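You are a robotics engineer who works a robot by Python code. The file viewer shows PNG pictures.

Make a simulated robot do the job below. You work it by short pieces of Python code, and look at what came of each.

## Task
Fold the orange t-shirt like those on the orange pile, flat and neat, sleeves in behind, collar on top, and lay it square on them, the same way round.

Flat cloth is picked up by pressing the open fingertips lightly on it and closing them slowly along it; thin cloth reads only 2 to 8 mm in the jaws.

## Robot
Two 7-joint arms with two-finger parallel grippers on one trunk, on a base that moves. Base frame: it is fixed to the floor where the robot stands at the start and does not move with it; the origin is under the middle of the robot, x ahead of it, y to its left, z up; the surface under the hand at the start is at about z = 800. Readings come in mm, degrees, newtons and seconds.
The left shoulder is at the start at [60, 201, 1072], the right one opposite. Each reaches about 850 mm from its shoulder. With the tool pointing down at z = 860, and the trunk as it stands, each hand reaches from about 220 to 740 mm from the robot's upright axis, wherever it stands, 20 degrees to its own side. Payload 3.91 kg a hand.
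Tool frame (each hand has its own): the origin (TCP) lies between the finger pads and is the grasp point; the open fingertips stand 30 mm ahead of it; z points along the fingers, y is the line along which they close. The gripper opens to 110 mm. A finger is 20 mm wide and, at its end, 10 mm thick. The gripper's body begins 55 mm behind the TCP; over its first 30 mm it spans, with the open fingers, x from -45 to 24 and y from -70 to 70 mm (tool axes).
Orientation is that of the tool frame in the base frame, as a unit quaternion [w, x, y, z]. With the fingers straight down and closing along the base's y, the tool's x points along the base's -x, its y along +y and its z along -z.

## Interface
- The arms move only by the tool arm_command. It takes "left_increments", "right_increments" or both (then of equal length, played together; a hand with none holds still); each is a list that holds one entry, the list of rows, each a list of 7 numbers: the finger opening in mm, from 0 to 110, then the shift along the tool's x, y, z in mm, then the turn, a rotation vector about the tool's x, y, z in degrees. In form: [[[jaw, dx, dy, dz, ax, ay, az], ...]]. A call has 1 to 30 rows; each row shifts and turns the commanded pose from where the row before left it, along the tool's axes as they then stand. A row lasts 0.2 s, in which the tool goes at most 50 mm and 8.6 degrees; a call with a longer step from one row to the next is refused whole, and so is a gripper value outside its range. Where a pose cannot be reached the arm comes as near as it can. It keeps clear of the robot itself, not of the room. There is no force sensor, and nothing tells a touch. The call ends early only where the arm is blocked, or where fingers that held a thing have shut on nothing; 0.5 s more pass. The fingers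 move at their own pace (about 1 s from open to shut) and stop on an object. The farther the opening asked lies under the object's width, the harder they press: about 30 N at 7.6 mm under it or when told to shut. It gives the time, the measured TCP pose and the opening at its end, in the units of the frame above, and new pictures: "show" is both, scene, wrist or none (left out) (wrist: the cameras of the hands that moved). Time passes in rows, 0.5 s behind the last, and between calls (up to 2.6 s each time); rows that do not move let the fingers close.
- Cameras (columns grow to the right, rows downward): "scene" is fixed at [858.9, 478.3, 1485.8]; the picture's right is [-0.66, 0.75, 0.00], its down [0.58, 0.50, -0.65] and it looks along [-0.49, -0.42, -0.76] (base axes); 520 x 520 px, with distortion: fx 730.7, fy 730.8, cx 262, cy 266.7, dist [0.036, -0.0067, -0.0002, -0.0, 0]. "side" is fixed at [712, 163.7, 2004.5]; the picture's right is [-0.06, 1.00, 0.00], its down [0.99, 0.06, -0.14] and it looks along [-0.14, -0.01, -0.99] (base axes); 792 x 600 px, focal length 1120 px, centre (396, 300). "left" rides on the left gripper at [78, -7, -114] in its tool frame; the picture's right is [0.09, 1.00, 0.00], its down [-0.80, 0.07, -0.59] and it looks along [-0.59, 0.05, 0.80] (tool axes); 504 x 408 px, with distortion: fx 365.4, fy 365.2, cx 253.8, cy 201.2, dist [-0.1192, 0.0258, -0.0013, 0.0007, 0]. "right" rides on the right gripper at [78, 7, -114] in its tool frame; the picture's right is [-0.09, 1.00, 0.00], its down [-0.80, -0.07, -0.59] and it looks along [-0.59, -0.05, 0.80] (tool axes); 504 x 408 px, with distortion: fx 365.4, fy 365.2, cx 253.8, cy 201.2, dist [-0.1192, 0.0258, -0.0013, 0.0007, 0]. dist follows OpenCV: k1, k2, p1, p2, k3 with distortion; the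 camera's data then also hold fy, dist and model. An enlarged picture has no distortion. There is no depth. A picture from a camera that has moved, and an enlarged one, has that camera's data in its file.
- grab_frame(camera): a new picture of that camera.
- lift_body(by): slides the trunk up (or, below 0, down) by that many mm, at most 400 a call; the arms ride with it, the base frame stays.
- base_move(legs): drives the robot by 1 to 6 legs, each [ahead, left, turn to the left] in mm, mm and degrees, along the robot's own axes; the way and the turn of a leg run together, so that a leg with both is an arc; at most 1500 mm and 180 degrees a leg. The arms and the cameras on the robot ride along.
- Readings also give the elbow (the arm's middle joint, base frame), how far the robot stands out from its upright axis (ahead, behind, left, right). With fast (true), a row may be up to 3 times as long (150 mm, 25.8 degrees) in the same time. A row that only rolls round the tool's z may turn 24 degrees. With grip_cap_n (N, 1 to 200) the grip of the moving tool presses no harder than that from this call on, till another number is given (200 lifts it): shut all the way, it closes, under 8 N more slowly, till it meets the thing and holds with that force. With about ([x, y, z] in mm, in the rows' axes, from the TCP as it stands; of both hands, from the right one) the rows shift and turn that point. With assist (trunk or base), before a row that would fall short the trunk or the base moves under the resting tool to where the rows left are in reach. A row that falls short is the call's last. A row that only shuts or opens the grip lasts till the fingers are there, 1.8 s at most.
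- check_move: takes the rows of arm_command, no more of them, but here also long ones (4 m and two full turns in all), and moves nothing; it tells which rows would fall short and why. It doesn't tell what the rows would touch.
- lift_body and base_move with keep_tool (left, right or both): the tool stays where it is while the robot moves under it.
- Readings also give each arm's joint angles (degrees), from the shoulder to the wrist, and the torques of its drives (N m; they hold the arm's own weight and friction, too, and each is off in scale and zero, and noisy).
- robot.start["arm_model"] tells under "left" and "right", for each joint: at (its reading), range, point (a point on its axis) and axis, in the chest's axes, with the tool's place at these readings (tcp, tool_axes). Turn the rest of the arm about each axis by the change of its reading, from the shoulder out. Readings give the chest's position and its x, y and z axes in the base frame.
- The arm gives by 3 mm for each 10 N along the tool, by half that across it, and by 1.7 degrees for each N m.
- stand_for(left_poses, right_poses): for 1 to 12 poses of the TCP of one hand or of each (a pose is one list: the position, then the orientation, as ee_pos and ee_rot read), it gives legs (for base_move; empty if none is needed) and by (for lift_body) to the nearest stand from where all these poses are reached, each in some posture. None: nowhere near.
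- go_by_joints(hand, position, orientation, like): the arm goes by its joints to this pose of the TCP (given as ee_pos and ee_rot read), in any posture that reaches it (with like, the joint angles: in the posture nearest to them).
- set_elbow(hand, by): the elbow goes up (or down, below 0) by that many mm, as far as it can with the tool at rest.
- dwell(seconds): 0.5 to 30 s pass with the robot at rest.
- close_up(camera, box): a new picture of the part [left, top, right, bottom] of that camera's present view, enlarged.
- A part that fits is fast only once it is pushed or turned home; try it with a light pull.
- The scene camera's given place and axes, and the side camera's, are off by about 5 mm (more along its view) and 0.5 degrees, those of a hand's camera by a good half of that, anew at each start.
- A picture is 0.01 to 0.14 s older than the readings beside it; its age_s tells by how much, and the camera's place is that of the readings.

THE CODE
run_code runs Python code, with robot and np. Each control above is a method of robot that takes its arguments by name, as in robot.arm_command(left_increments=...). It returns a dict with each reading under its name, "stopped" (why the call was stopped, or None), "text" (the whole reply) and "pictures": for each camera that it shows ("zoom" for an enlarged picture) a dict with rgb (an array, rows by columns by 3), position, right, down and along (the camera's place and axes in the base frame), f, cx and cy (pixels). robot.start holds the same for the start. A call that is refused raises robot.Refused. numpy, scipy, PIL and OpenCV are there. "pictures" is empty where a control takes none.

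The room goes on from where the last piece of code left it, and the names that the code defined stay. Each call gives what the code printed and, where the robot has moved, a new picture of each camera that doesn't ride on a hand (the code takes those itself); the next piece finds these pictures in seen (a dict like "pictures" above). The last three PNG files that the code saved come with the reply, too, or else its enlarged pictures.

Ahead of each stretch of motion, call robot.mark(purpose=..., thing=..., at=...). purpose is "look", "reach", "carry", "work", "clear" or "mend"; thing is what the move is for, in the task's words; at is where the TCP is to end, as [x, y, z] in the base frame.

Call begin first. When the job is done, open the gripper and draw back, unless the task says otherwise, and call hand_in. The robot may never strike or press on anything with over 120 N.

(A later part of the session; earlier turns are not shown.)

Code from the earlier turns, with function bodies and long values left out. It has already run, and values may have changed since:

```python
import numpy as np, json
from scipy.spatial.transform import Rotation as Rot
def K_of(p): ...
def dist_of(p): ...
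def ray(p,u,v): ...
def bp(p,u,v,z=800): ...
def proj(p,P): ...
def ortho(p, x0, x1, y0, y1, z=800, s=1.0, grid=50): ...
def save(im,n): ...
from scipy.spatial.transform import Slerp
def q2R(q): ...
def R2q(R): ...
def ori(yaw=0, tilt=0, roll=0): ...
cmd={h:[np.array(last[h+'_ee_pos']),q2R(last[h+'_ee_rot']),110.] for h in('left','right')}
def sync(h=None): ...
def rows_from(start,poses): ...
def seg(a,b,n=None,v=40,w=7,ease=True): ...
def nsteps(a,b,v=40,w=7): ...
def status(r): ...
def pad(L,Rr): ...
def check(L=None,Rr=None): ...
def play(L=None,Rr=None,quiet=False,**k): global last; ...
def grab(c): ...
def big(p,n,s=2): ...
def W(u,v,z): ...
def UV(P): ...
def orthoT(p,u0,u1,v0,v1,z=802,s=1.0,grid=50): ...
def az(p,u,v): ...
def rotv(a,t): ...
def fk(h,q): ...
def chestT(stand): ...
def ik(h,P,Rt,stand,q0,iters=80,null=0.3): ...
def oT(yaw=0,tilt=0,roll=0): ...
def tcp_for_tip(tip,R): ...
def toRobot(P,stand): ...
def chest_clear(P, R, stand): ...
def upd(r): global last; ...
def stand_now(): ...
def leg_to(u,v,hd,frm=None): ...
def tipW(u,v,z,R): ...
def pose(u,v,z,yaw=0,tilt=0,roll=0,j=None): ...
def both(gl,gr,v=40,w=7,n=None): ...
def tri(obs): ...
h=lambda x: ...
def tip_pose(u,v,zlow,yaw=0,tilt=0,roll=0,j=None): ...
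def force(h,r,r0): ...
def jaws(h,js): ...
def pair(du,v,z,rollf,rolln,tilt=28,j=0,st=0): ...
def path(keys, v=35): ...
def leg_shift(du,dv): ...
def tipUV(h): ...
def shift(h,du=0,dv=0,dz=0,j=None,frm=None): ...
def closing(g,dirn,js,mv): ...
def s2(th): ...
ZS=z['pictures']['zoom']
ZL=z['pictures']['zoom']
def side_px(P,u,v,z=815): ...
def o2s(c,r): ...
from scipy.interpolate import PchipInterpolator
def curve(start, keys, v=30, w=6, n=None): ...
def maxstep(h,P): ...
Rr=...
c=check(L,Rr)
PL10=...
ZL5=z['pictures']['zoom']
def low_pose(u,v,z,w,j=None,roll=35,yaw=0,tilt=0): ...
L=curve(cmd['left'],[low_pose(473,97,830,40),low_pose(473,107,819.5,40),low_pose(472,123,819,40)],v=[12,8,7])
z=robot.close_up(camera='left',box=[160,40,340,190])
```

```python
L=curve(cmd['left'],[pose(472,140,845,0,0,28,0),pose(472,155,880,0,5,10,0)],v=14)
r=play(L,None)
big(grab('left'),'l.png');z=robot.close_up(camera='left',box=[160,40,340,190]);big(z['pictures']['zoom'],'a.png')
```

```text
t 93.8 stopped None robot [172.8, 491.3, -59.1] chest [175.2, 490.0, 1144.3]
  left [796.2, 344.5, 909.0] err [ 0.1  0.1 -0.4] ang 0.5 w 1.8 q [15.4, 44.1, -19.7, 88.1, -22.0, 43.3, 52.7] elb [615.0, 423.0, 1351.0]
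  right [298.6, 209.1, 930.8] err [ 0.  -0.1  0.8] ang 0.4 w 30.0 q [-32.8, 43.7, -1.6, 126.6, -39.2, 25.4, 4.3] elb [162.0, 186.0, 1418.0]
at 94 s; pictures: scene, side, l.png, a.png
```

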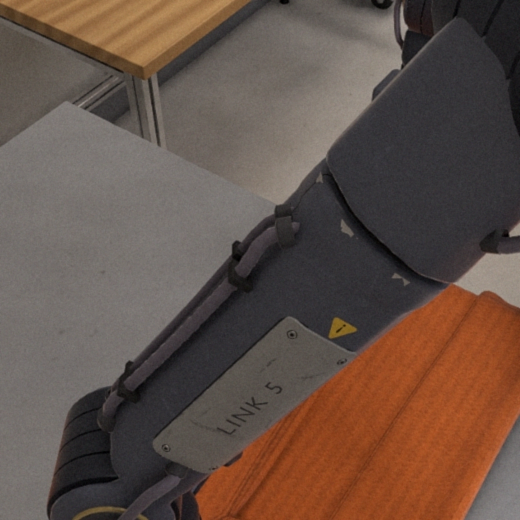

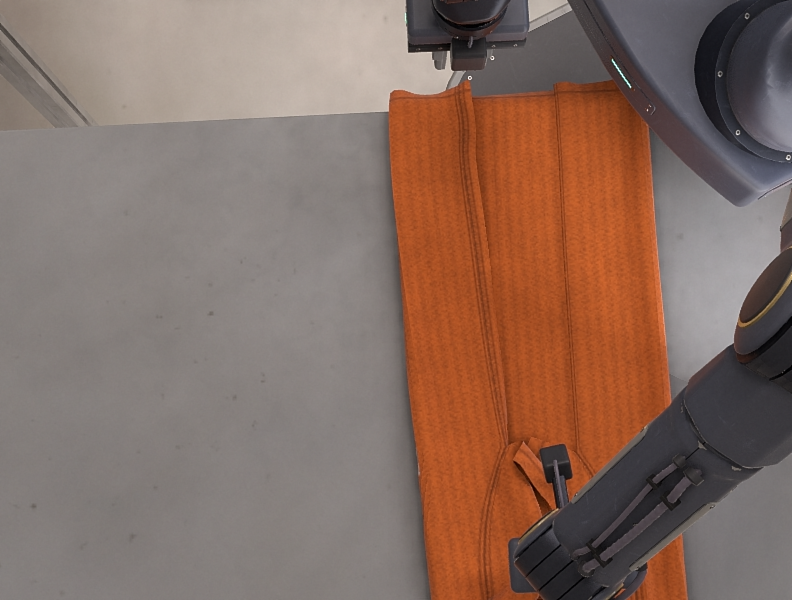

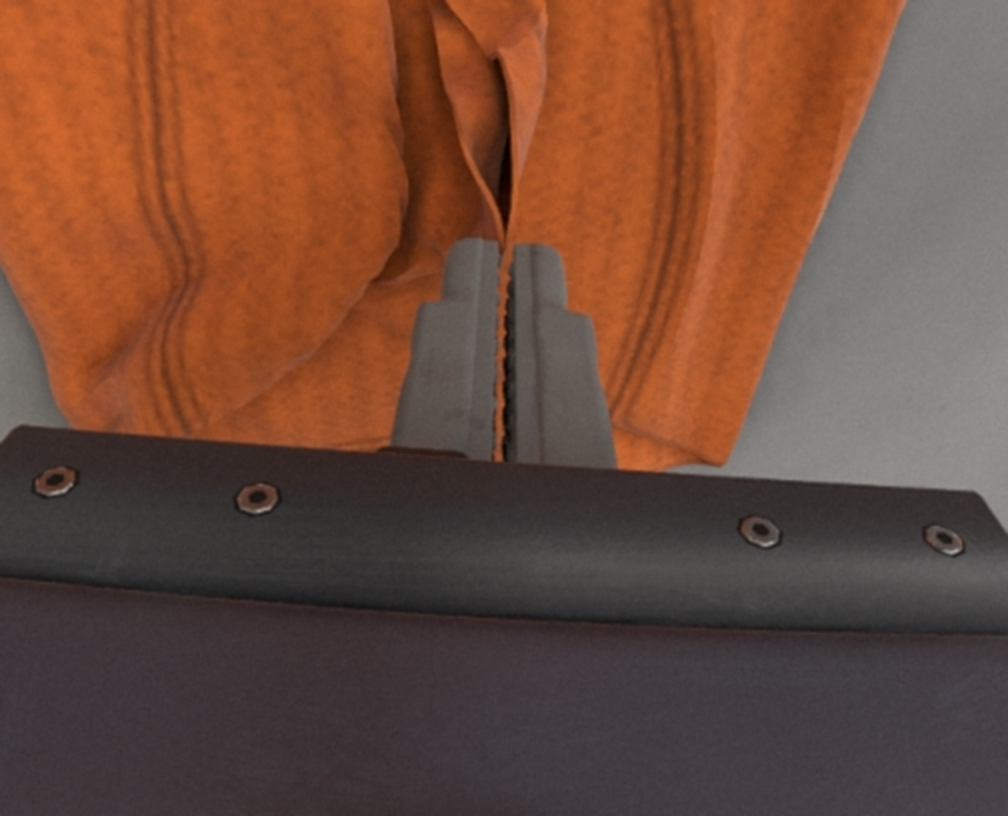

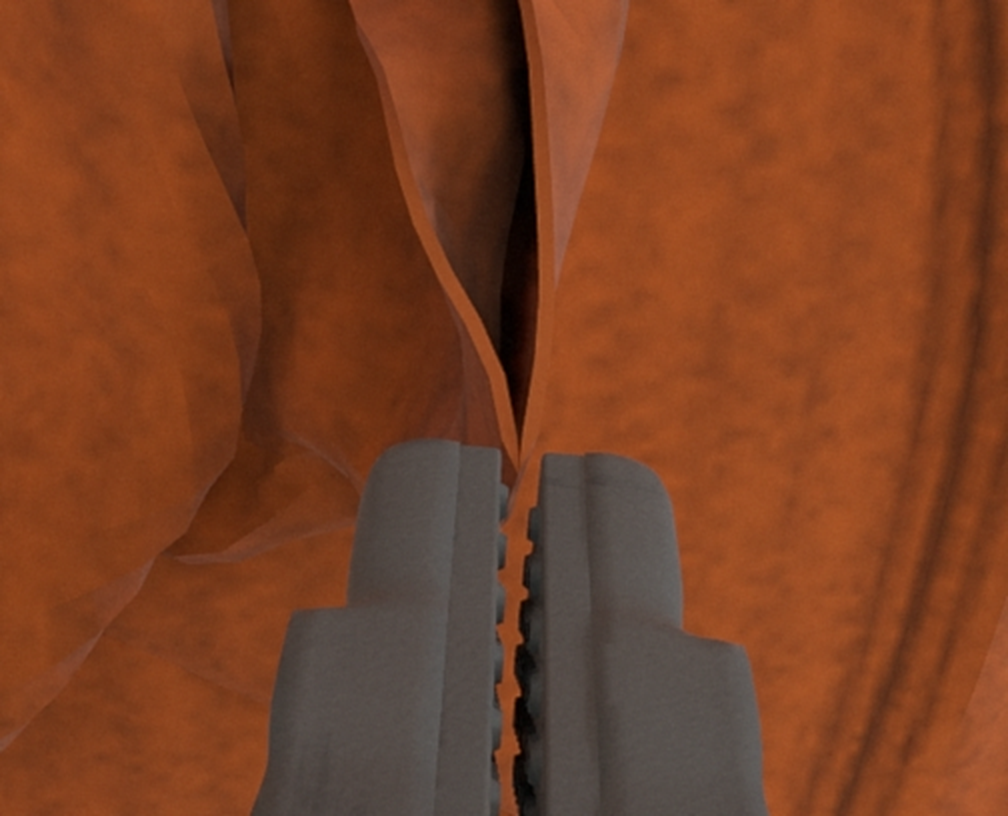

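```python
robot.mark(purpose='mend',thing='orange t-shirt: draw the sleeve flat',at=W(482,215,850).round().tolist())
L=curve(cmd['left'],[pose(477,180,885,12,8,-5,0),pose(482,207,862,22,10,-20,0)],v=12)
r=play(L,None)
big(grab('left'),'l.png');save(orthoT(grab('side'),200,560,-100,350,z=810,s=2),'a.png')
```

```text
STOPPED time: 94.9
left_ee_pos: [795.8, 378.3, 914.6]
left_ee_rot: [0.079, -0.165, 0.982, -0.038]
left_width: 0.0
left_joint angles: [22.7, 35.2, -18.3, 101.0, -16.2, 23.7, 54.5]
left_joint torques: [-4.39, -19.46, 1.74, -2.87, 0.13, -0.37, 0.11]
left_elbow: [611.0, 475.0, 1378.0]
right_ee_pos: [298.0, 209.5, 931.2]
right_ee_rot: [0.002, -0.052, 0.999, 0.001]
right_width: 30.0
right_joint angles: [-32.7, 43.5, -1.6, 126.7, -39.2, 25.4, 4.2]
right_joint torques: [-4.62, -14.58, 1.31, -1.62, -0.06, -0.07, 0.02]
right_elbow: [162.0, 186.0, 1418.0]
left joints allow a turn about the tool's z of: [260.0, -180.0]
trunk travel left (down, up): [-589.0, 1.0]
robot x, y, heading: [172.8, 491.3, -59.1]
stands out: [470.0, 290.0, 520.0, 300.0]
chest position: [175.2, 490.5, 1144.3]
chest axes: [[0.5154, -0.857, -0.0015], [0.857, 0.5154, -0.0012], [0.0018, -0.0007, 1.0]]
stopped in row 5 (left hand): the held thing left the tool; the commanded pose is now the measured one
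t 94.9 stopped stopped in row 5 (left hand): the held thing left the tool; the commanded pose is now the measured one robot [172.8, 491.3, -59.1] chest [175.2, 490.5, 1144.3]
  left [795.8, 378.3, 914.6] err [  2.8 -30.8  24.8] ang 17.5 w 0.0 q [22.7, 35.2, -18.3, 101.0, -16.2, 23.7, 54.5] elb [611.0, 475.0, 1378.0]
  right [298.0, 209.5, 931.2] err [-0.6  0.3  1.2] ang 0.4 w 30.0 q [-32.7, 43.5, -1.6, 126.7, -39.2, 25.4, 4.2] elb [162.0, 186.0, 1418.0]
at 95 s; pictures: scene, side, l.png, a.png
```

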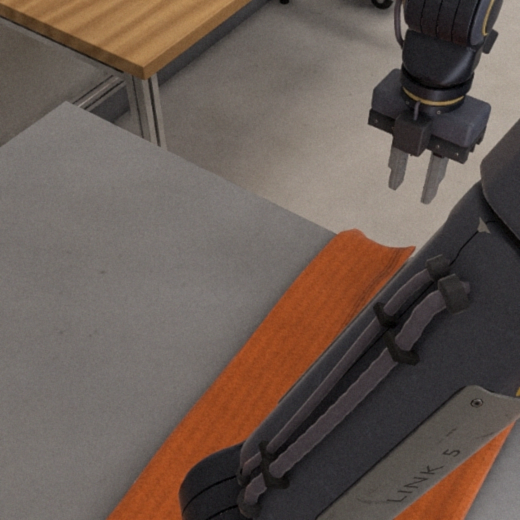

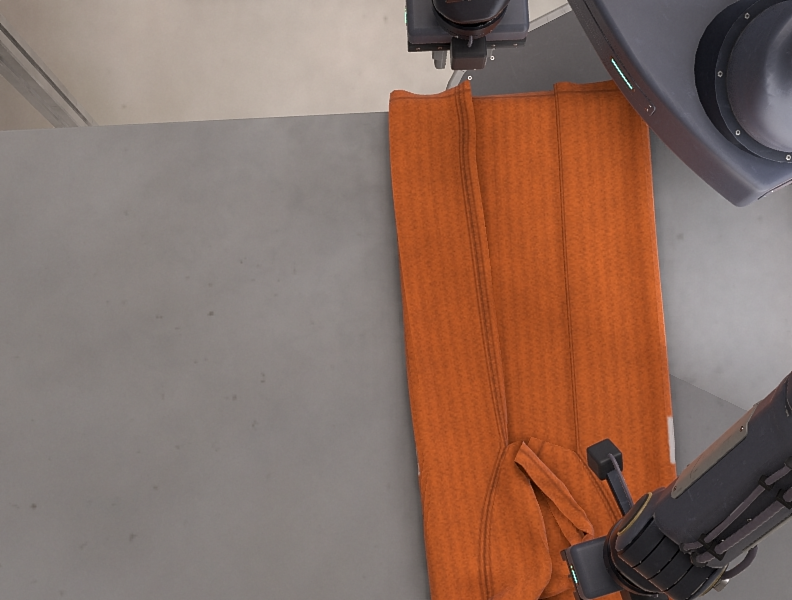

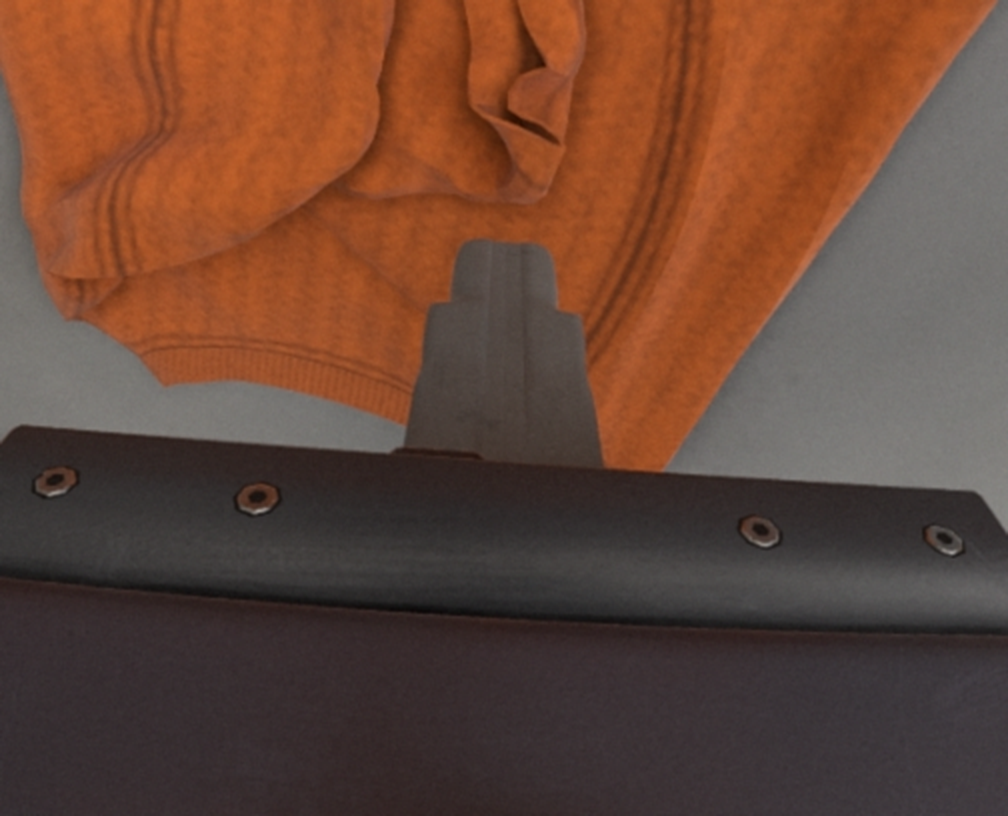

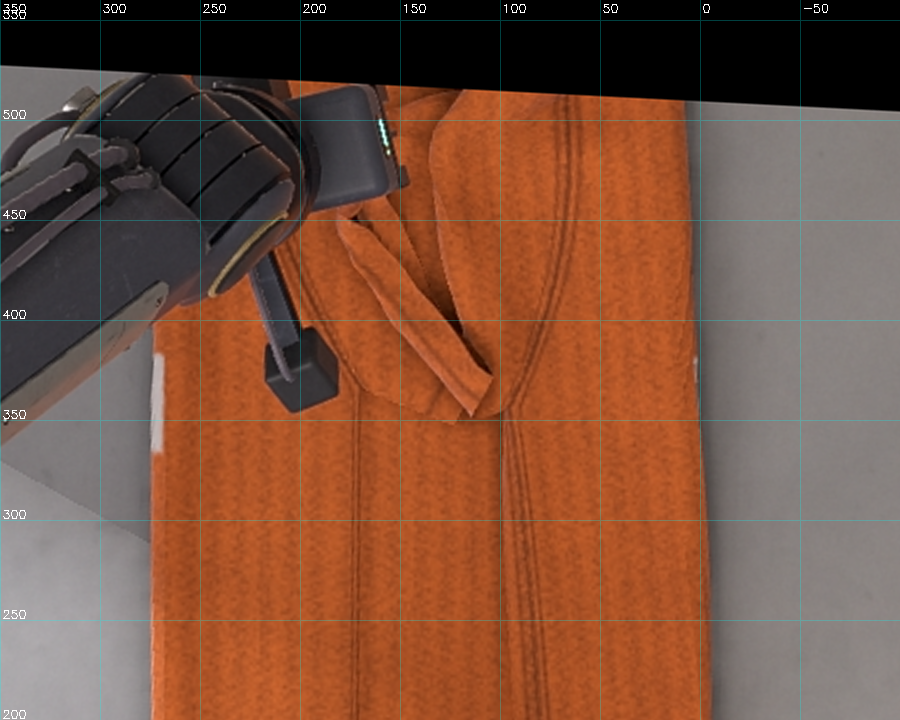

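```python
PL11=grab('left')
z=robot.close_up(camera='left',box=[150,0,330,140]);ZL6=z['pictures']['zoom'];big(ZL6,'a.png')
save(orthoT(PL11,420,680,-40,300,z=815,s=3,grid=20),'b.png')
z=robot.close_up(camera='side',box=[470,430,640,600]);ZS3=z['pictures']['zoom'];save(orthoT(ZS3,330,520,40,240,z=815,s=4.5,grid=20),'c.png')
```

```text
at 95 s; pictures: a.png, b.png, c.png
```

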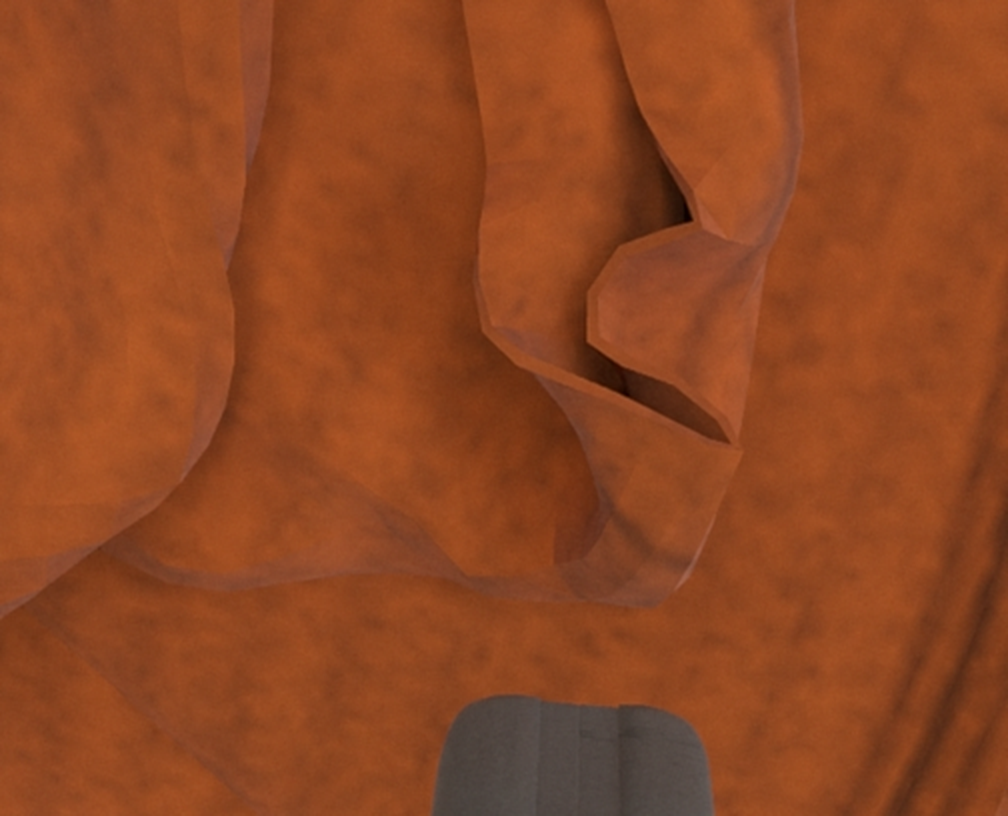

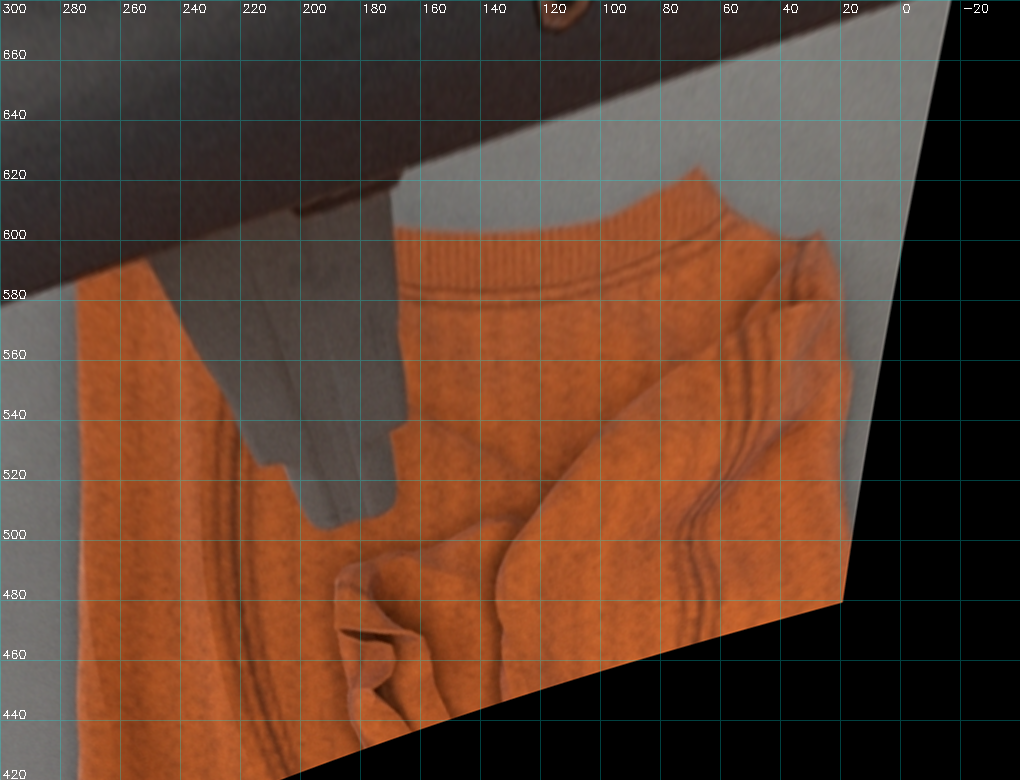

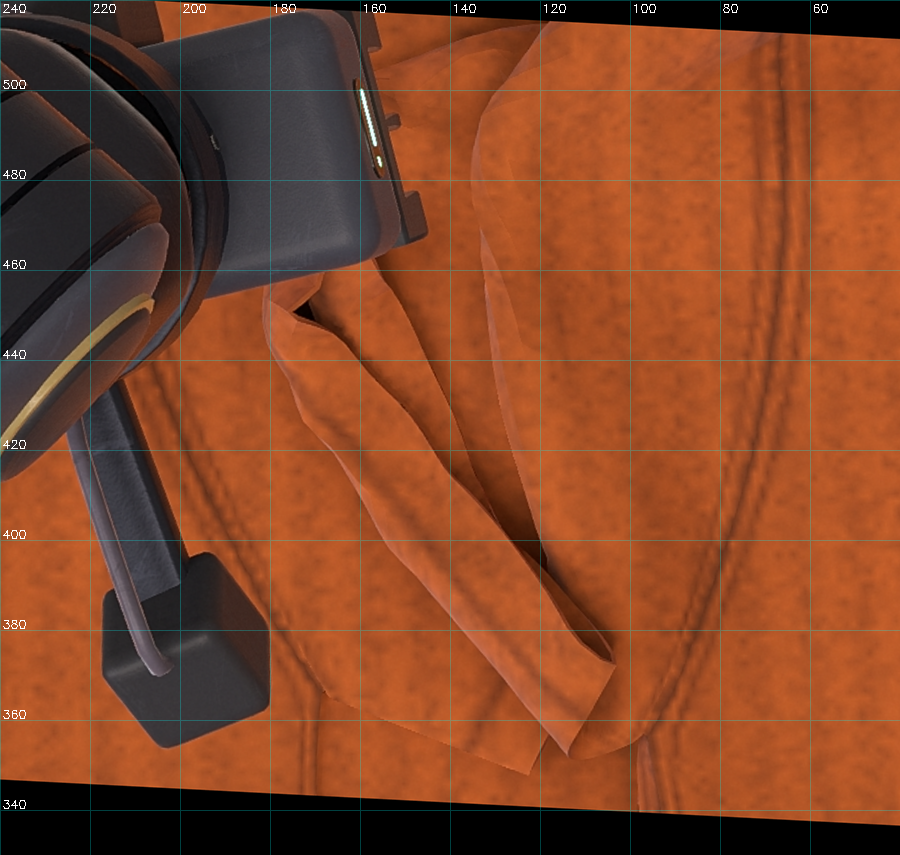

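```python
YG=18
L=curve(cmd['left'],[tip_pose(473,176,850,YG,4,0,46),tip_pose(473,175,813,YG,4,0,46)],v=[10,11])
g=L[-1];nd=np.array([-np.sin(np.radians(YG)),np.cos(np.radians(YG))])
L+=closing(g,nd,[40,34,28,22,16,10,0,0,0],[.3,1,2,3,4,5,6,6.3,6.5])
robot.mark(purpose='mend',thing='orange t-shirt: cuff of the bunched sleeve',at=L[-1][0].round().tolist())
r=play(L,None)
big(grab('left'),'l.png');z=robot.close_up(camera='left',box=[160,40,340,190]);big(z['pictures']['zoom'],'a.png')
```

```text
t 99.5 stopped None robot [172.8, 491.3, -59.1] chest [175.3, 490.1, 1144.3]
  left [792.8, 374.4, 843.7] err [ 0.4 -0.5  0.1] ang 0.4 w 2.9 q [24.8, 47.7, -18.3, 92.9, -12.3, 26.9, 57.9] elb [645.0, 440.0, 1322.0]
  right [298.0, 209.2, 931.1] err [ 0.  -0.3 -0.1] ang 0.0 w 30.0 q [-32.8, 43.5, -1.6, 126.8, -39.2, 25.4, 4.3] elb [162.0, 186.0, 1418.0]
at 99 s; pictures: scene, side, l.png, a.png
```

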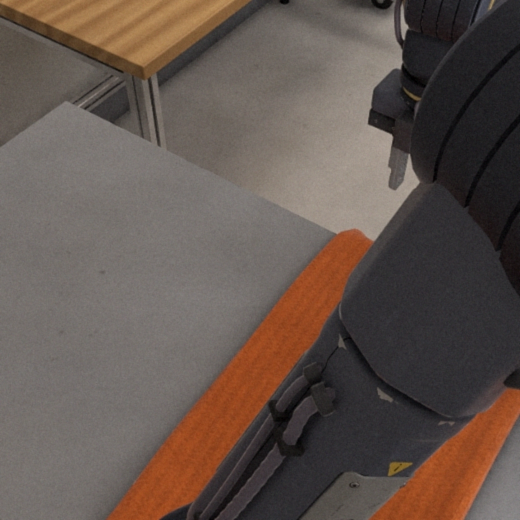

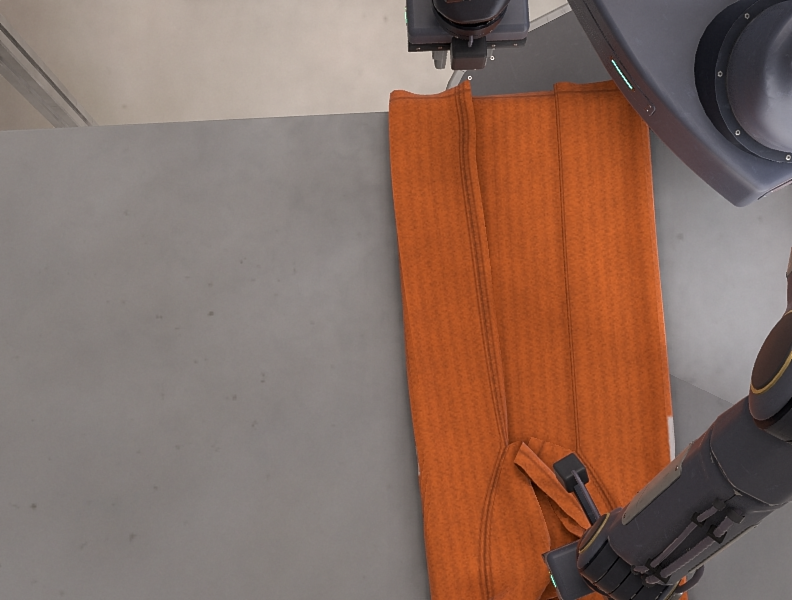

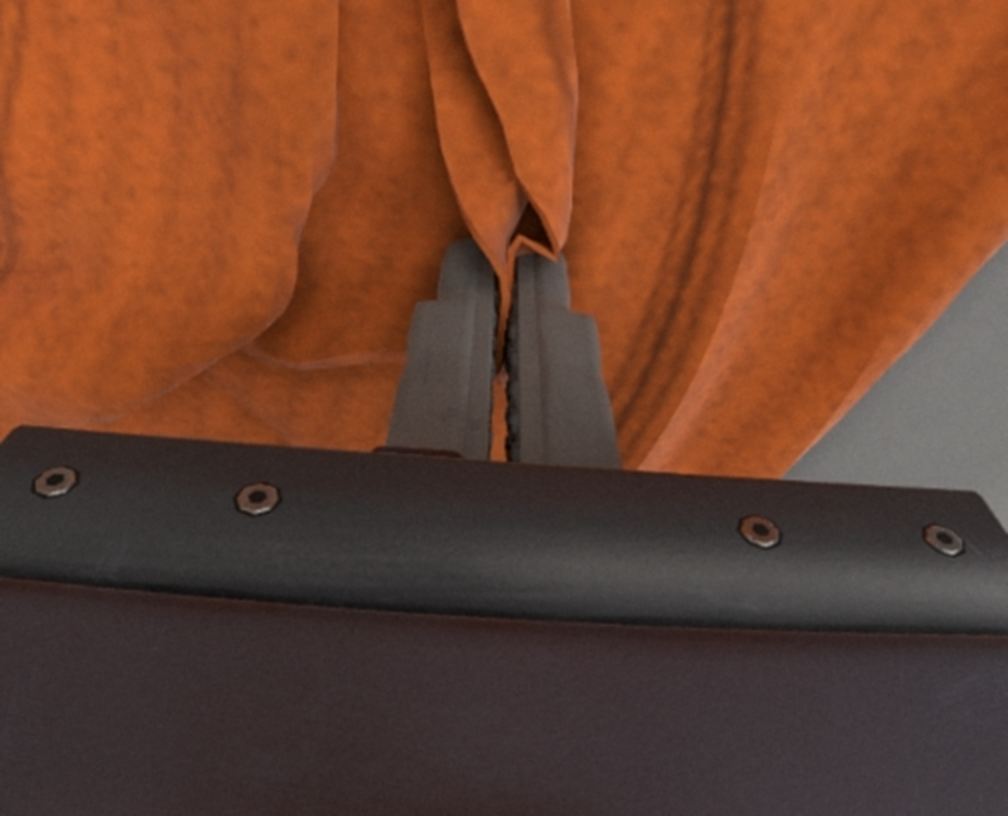

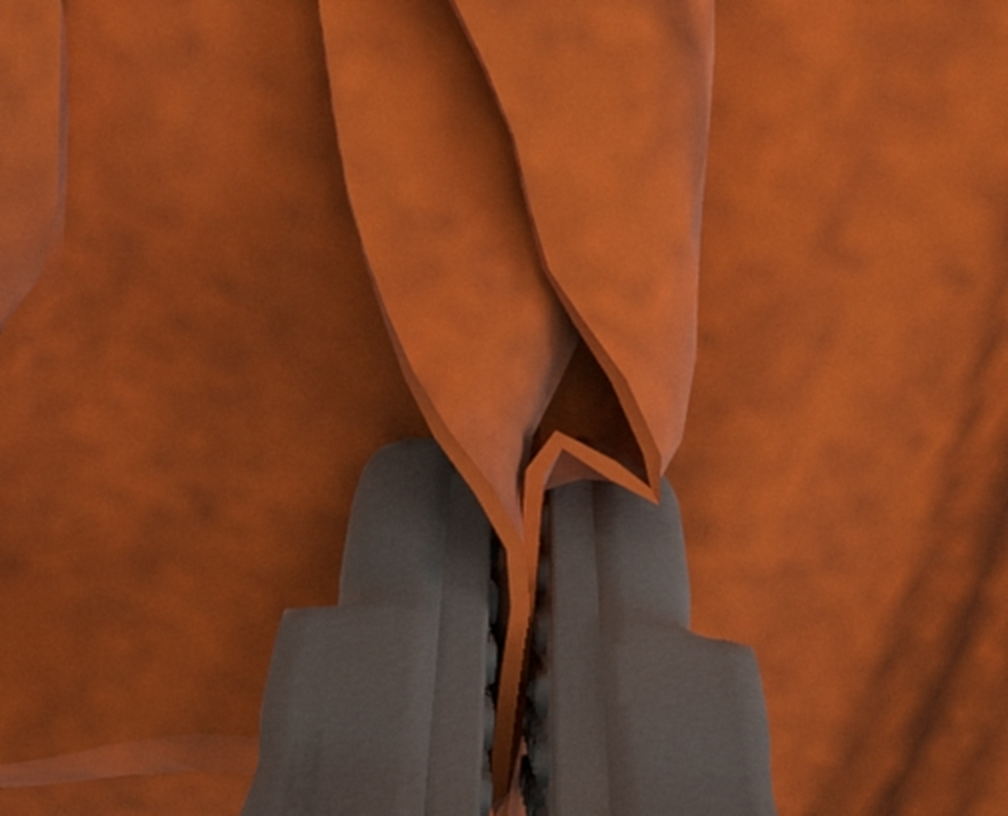

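```python
L=curve(cmd['left'],[pose(474,178,850,18,8,-3,0),pose(478,140,930,15,15,-6,0),pose(482,62,980,10,22,-6,0)],v=18)
robot.mark(purpose='mend',thing='orange t-shirt: raise and relay the sleeve',at=L[-1][0].round().tolist())
r=play(L,None)
big(grab('left'),'l.png');save(orthoT(grab('side'),-100,560,-100,350,z=808,s=1.5),'a.png')
```

```text
t 102.7 stopped None robot [172.8, 491.3, -59.1] chest [175.0, 489.8, 1144.3]
  left [806.1, 257.6, 1007.1] err [-0.6 -0.6 -0.6] ang 0.2 w 2.9 q [-7.5, 38.2, -34.7, 91.3, -24.1, 33.7, 75.5] elb [539.0, 400.0, 1403.0]
  right [297.8, 209.2, 931.1] err [-0.2 -0.3 -0.1] ang 0.1 w 30.0 q [-32.8, 43.5, -1.6, 126.8, -39.2, 25.4, 4.3] elb [162.0, 186.0, 1418.0]
at 103 s; pictures: scene, side, l.png, a.png
```

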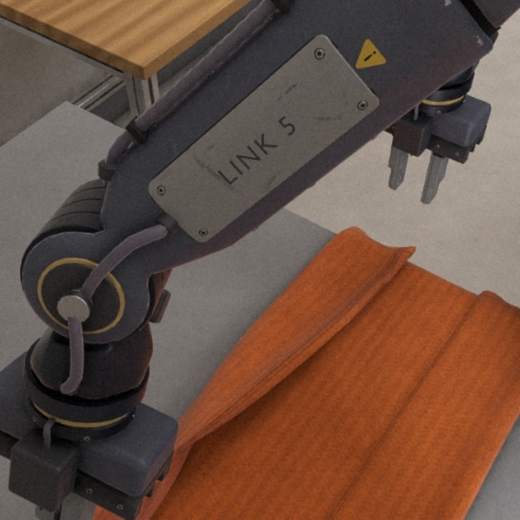

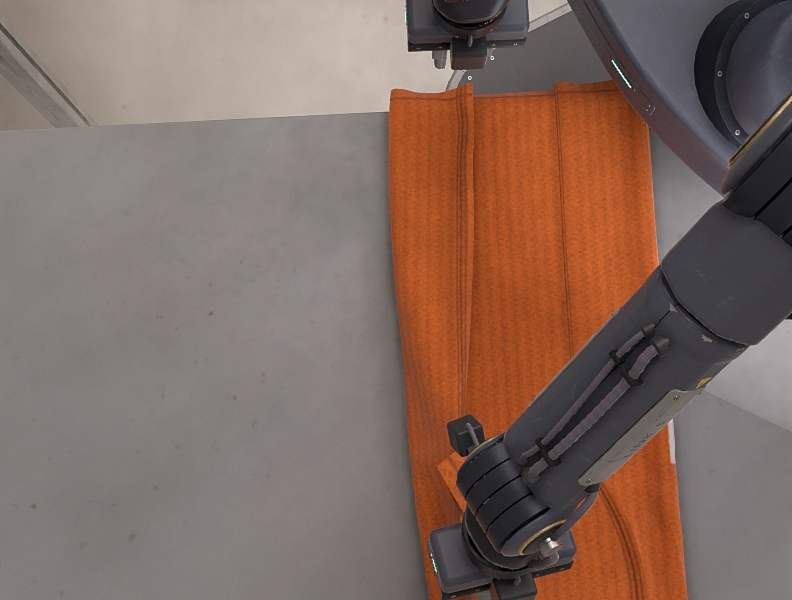

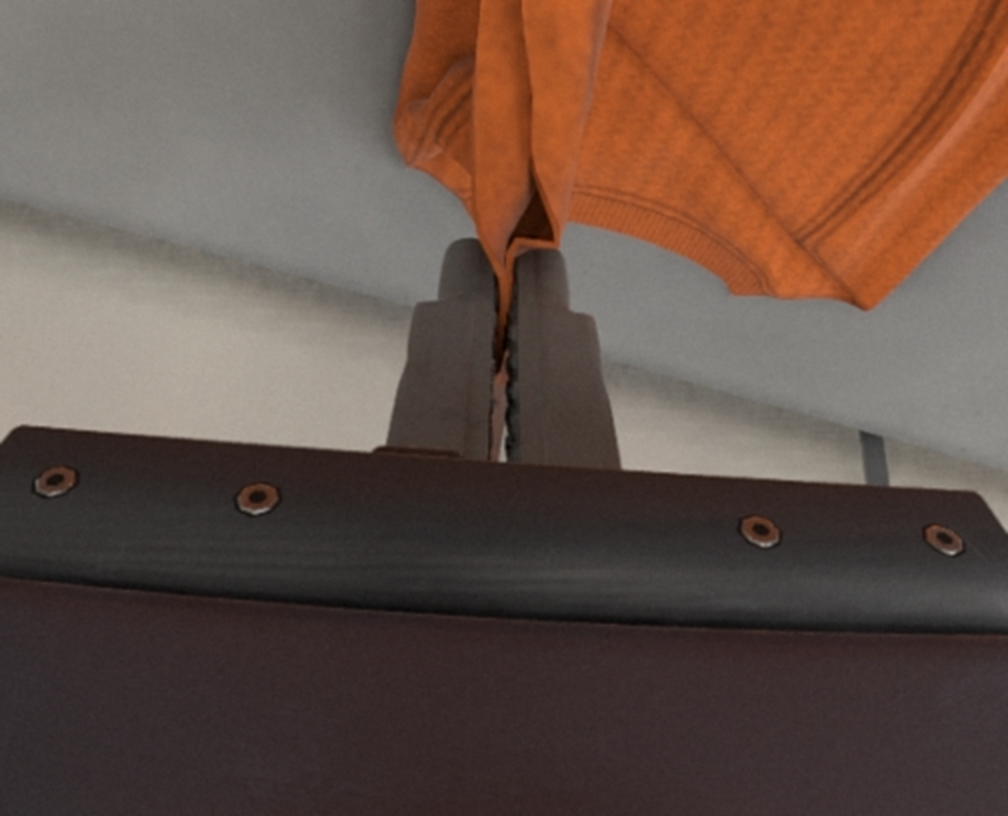

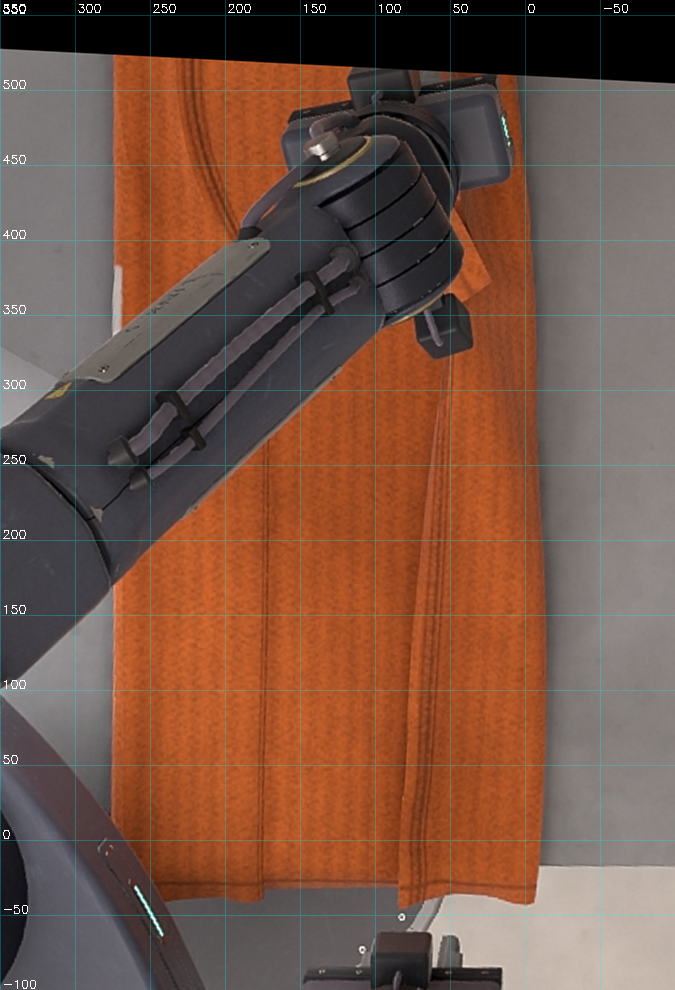

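```python
z=robot.close_up(camera='left',box=[170,0,300,110]);ZL7=z['pictures']['zoom'];big(ZL7,'a.png')
save(orthoT(grab('left'),460,680,-40,300,z=805,s=3,grid=20),'b.png')
```

```text
at 104 s; pictures: a.png, b.png
```

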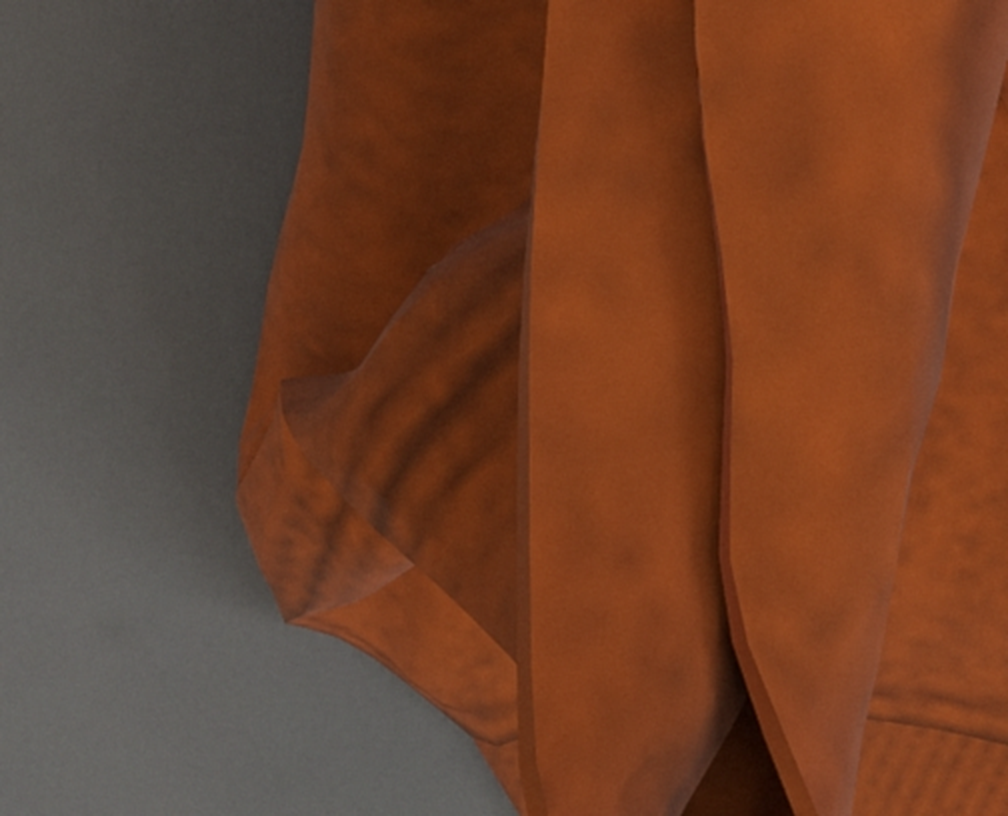

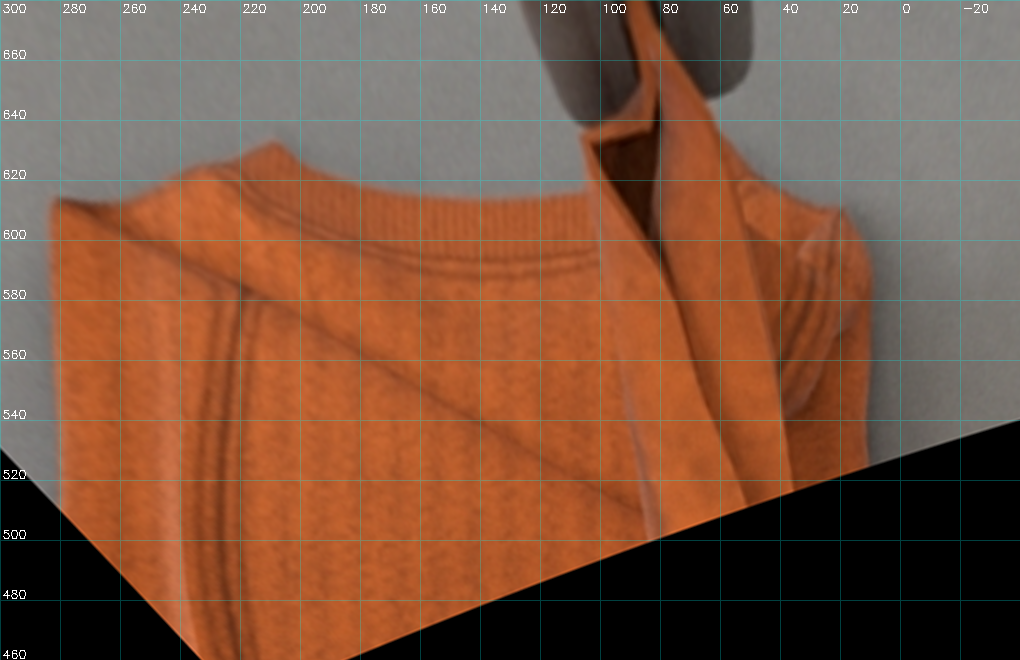

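```python
L=curve(cmd['left'],[pose(470,35,1000,5,25,-3,0),pose(462,-2,1003,0,27,0,0)],v=14)
r=play(L,None)
big(grab('left'),'l.png');z=robot.close_up(camera='left',box=[170,0,330,130]);big(z['pictures']['zoom'],'a.png')
```

```text
t 105.5 stopped None robot [172.8, 491.3, -59.1] chest [175.0, 489.5, 1144.3]
  left [791.3, 190.2, 1029.1] err [-0.6 -1.  -0.6] ang 0.5 w 2.9 q [-14.2, 44.0, -34.3, 82.5, -27.8, 42.4, 73.5] elb [519.0, 364.0, 1393.0]
  right [297.7, 209.0, 931.1] err [-0.3 -0.5 -0.1] ang 0.1 w 30.0 q [-32.8, 43.5, -1.6, 126.8, -39.2, 25.4, 4.3] elb [162.0, 186.0, 1418.0]
at 106 s; pictures: scene, side, l.png, a.png
```

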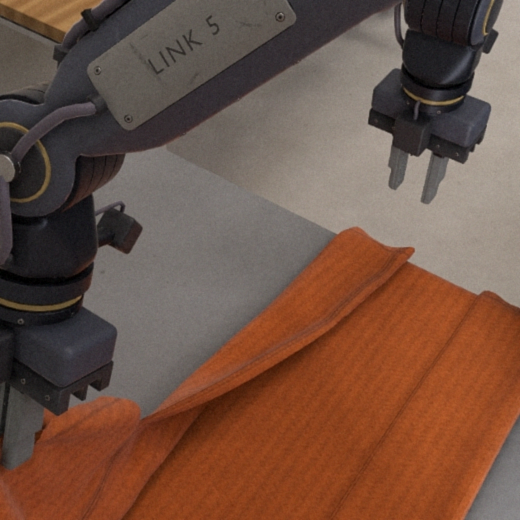

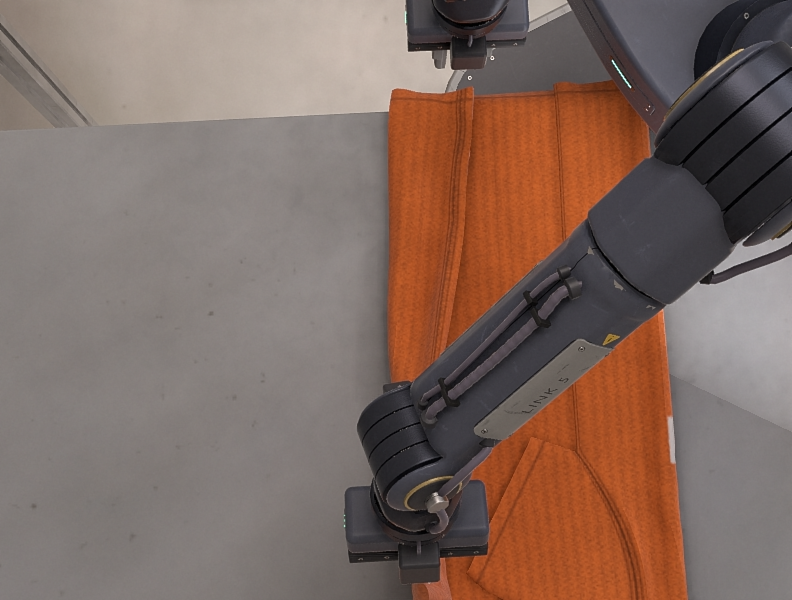

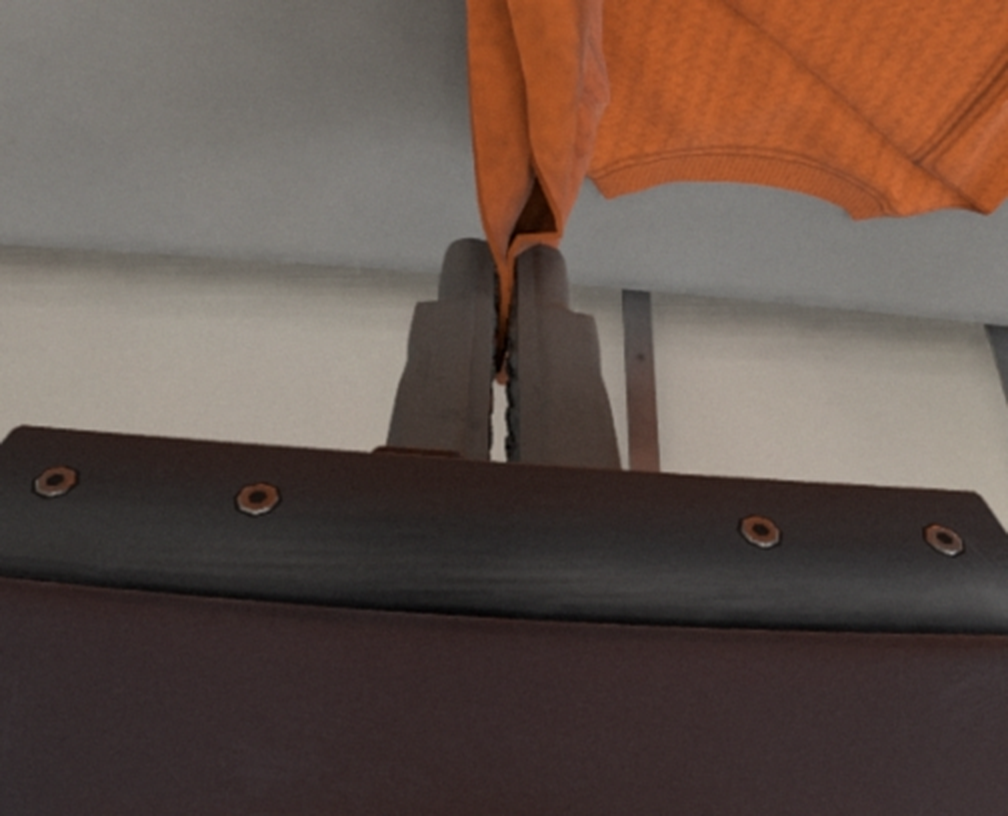

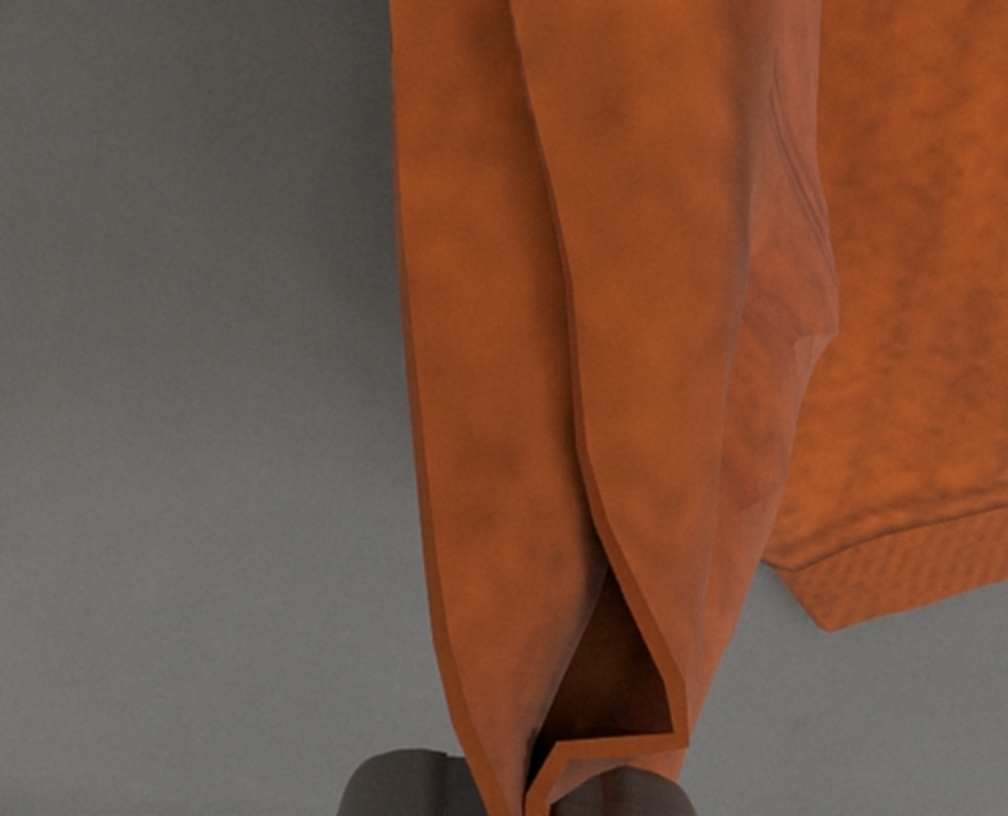

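```python
def arcp(th,r,u,yaw,tl,ro):
    t=np.radians(th);return pose(u,-3+r*np.cos(t),805+r*np.sin(t),yaw,tl,ro,0)
L=curve(cmd['left'],[arcp(70,198,463,8,25,-6),arcp(48,195,465,16,19,-14),arcp(27,192,467,23,13,-22)],v=20)
r=play(L,None)
PL12=grab('left');big(PL12,'l.png');save(orthoT(PL12,420,680,-40,300,z=808,s=3,grid=20),'b.png');save(orthoT(grab('side'),-100,560,-100,350,z=808,s=1.5),'a.png')
```

```text
t 109.2 stopped None robot [172.8, 491.3, -59.1] chest [175.2, 490.3, 1144.3]
  left [780.6, 367.8, 919.0] err [ 0.1 -0.8 -0.3] ang 0.3 w 2.9 q [16.7, 33.0, -25.3, 114.2, -21.6, -2.2, 74.7] elb [594.0, 468.0, 1393.0]
  right [298.1, 209.3, 931.2] err [ 0.1 -0.2  0. ] ang 0.1 w 30.0 q [-32.7, 43.5, -1.6, 126.7, -39.2, 25.4, 4.2] elb [162.0, 186.0, 1418.0]
at 110 s; pictures: scene, side, l.png, b.png, a.png
```

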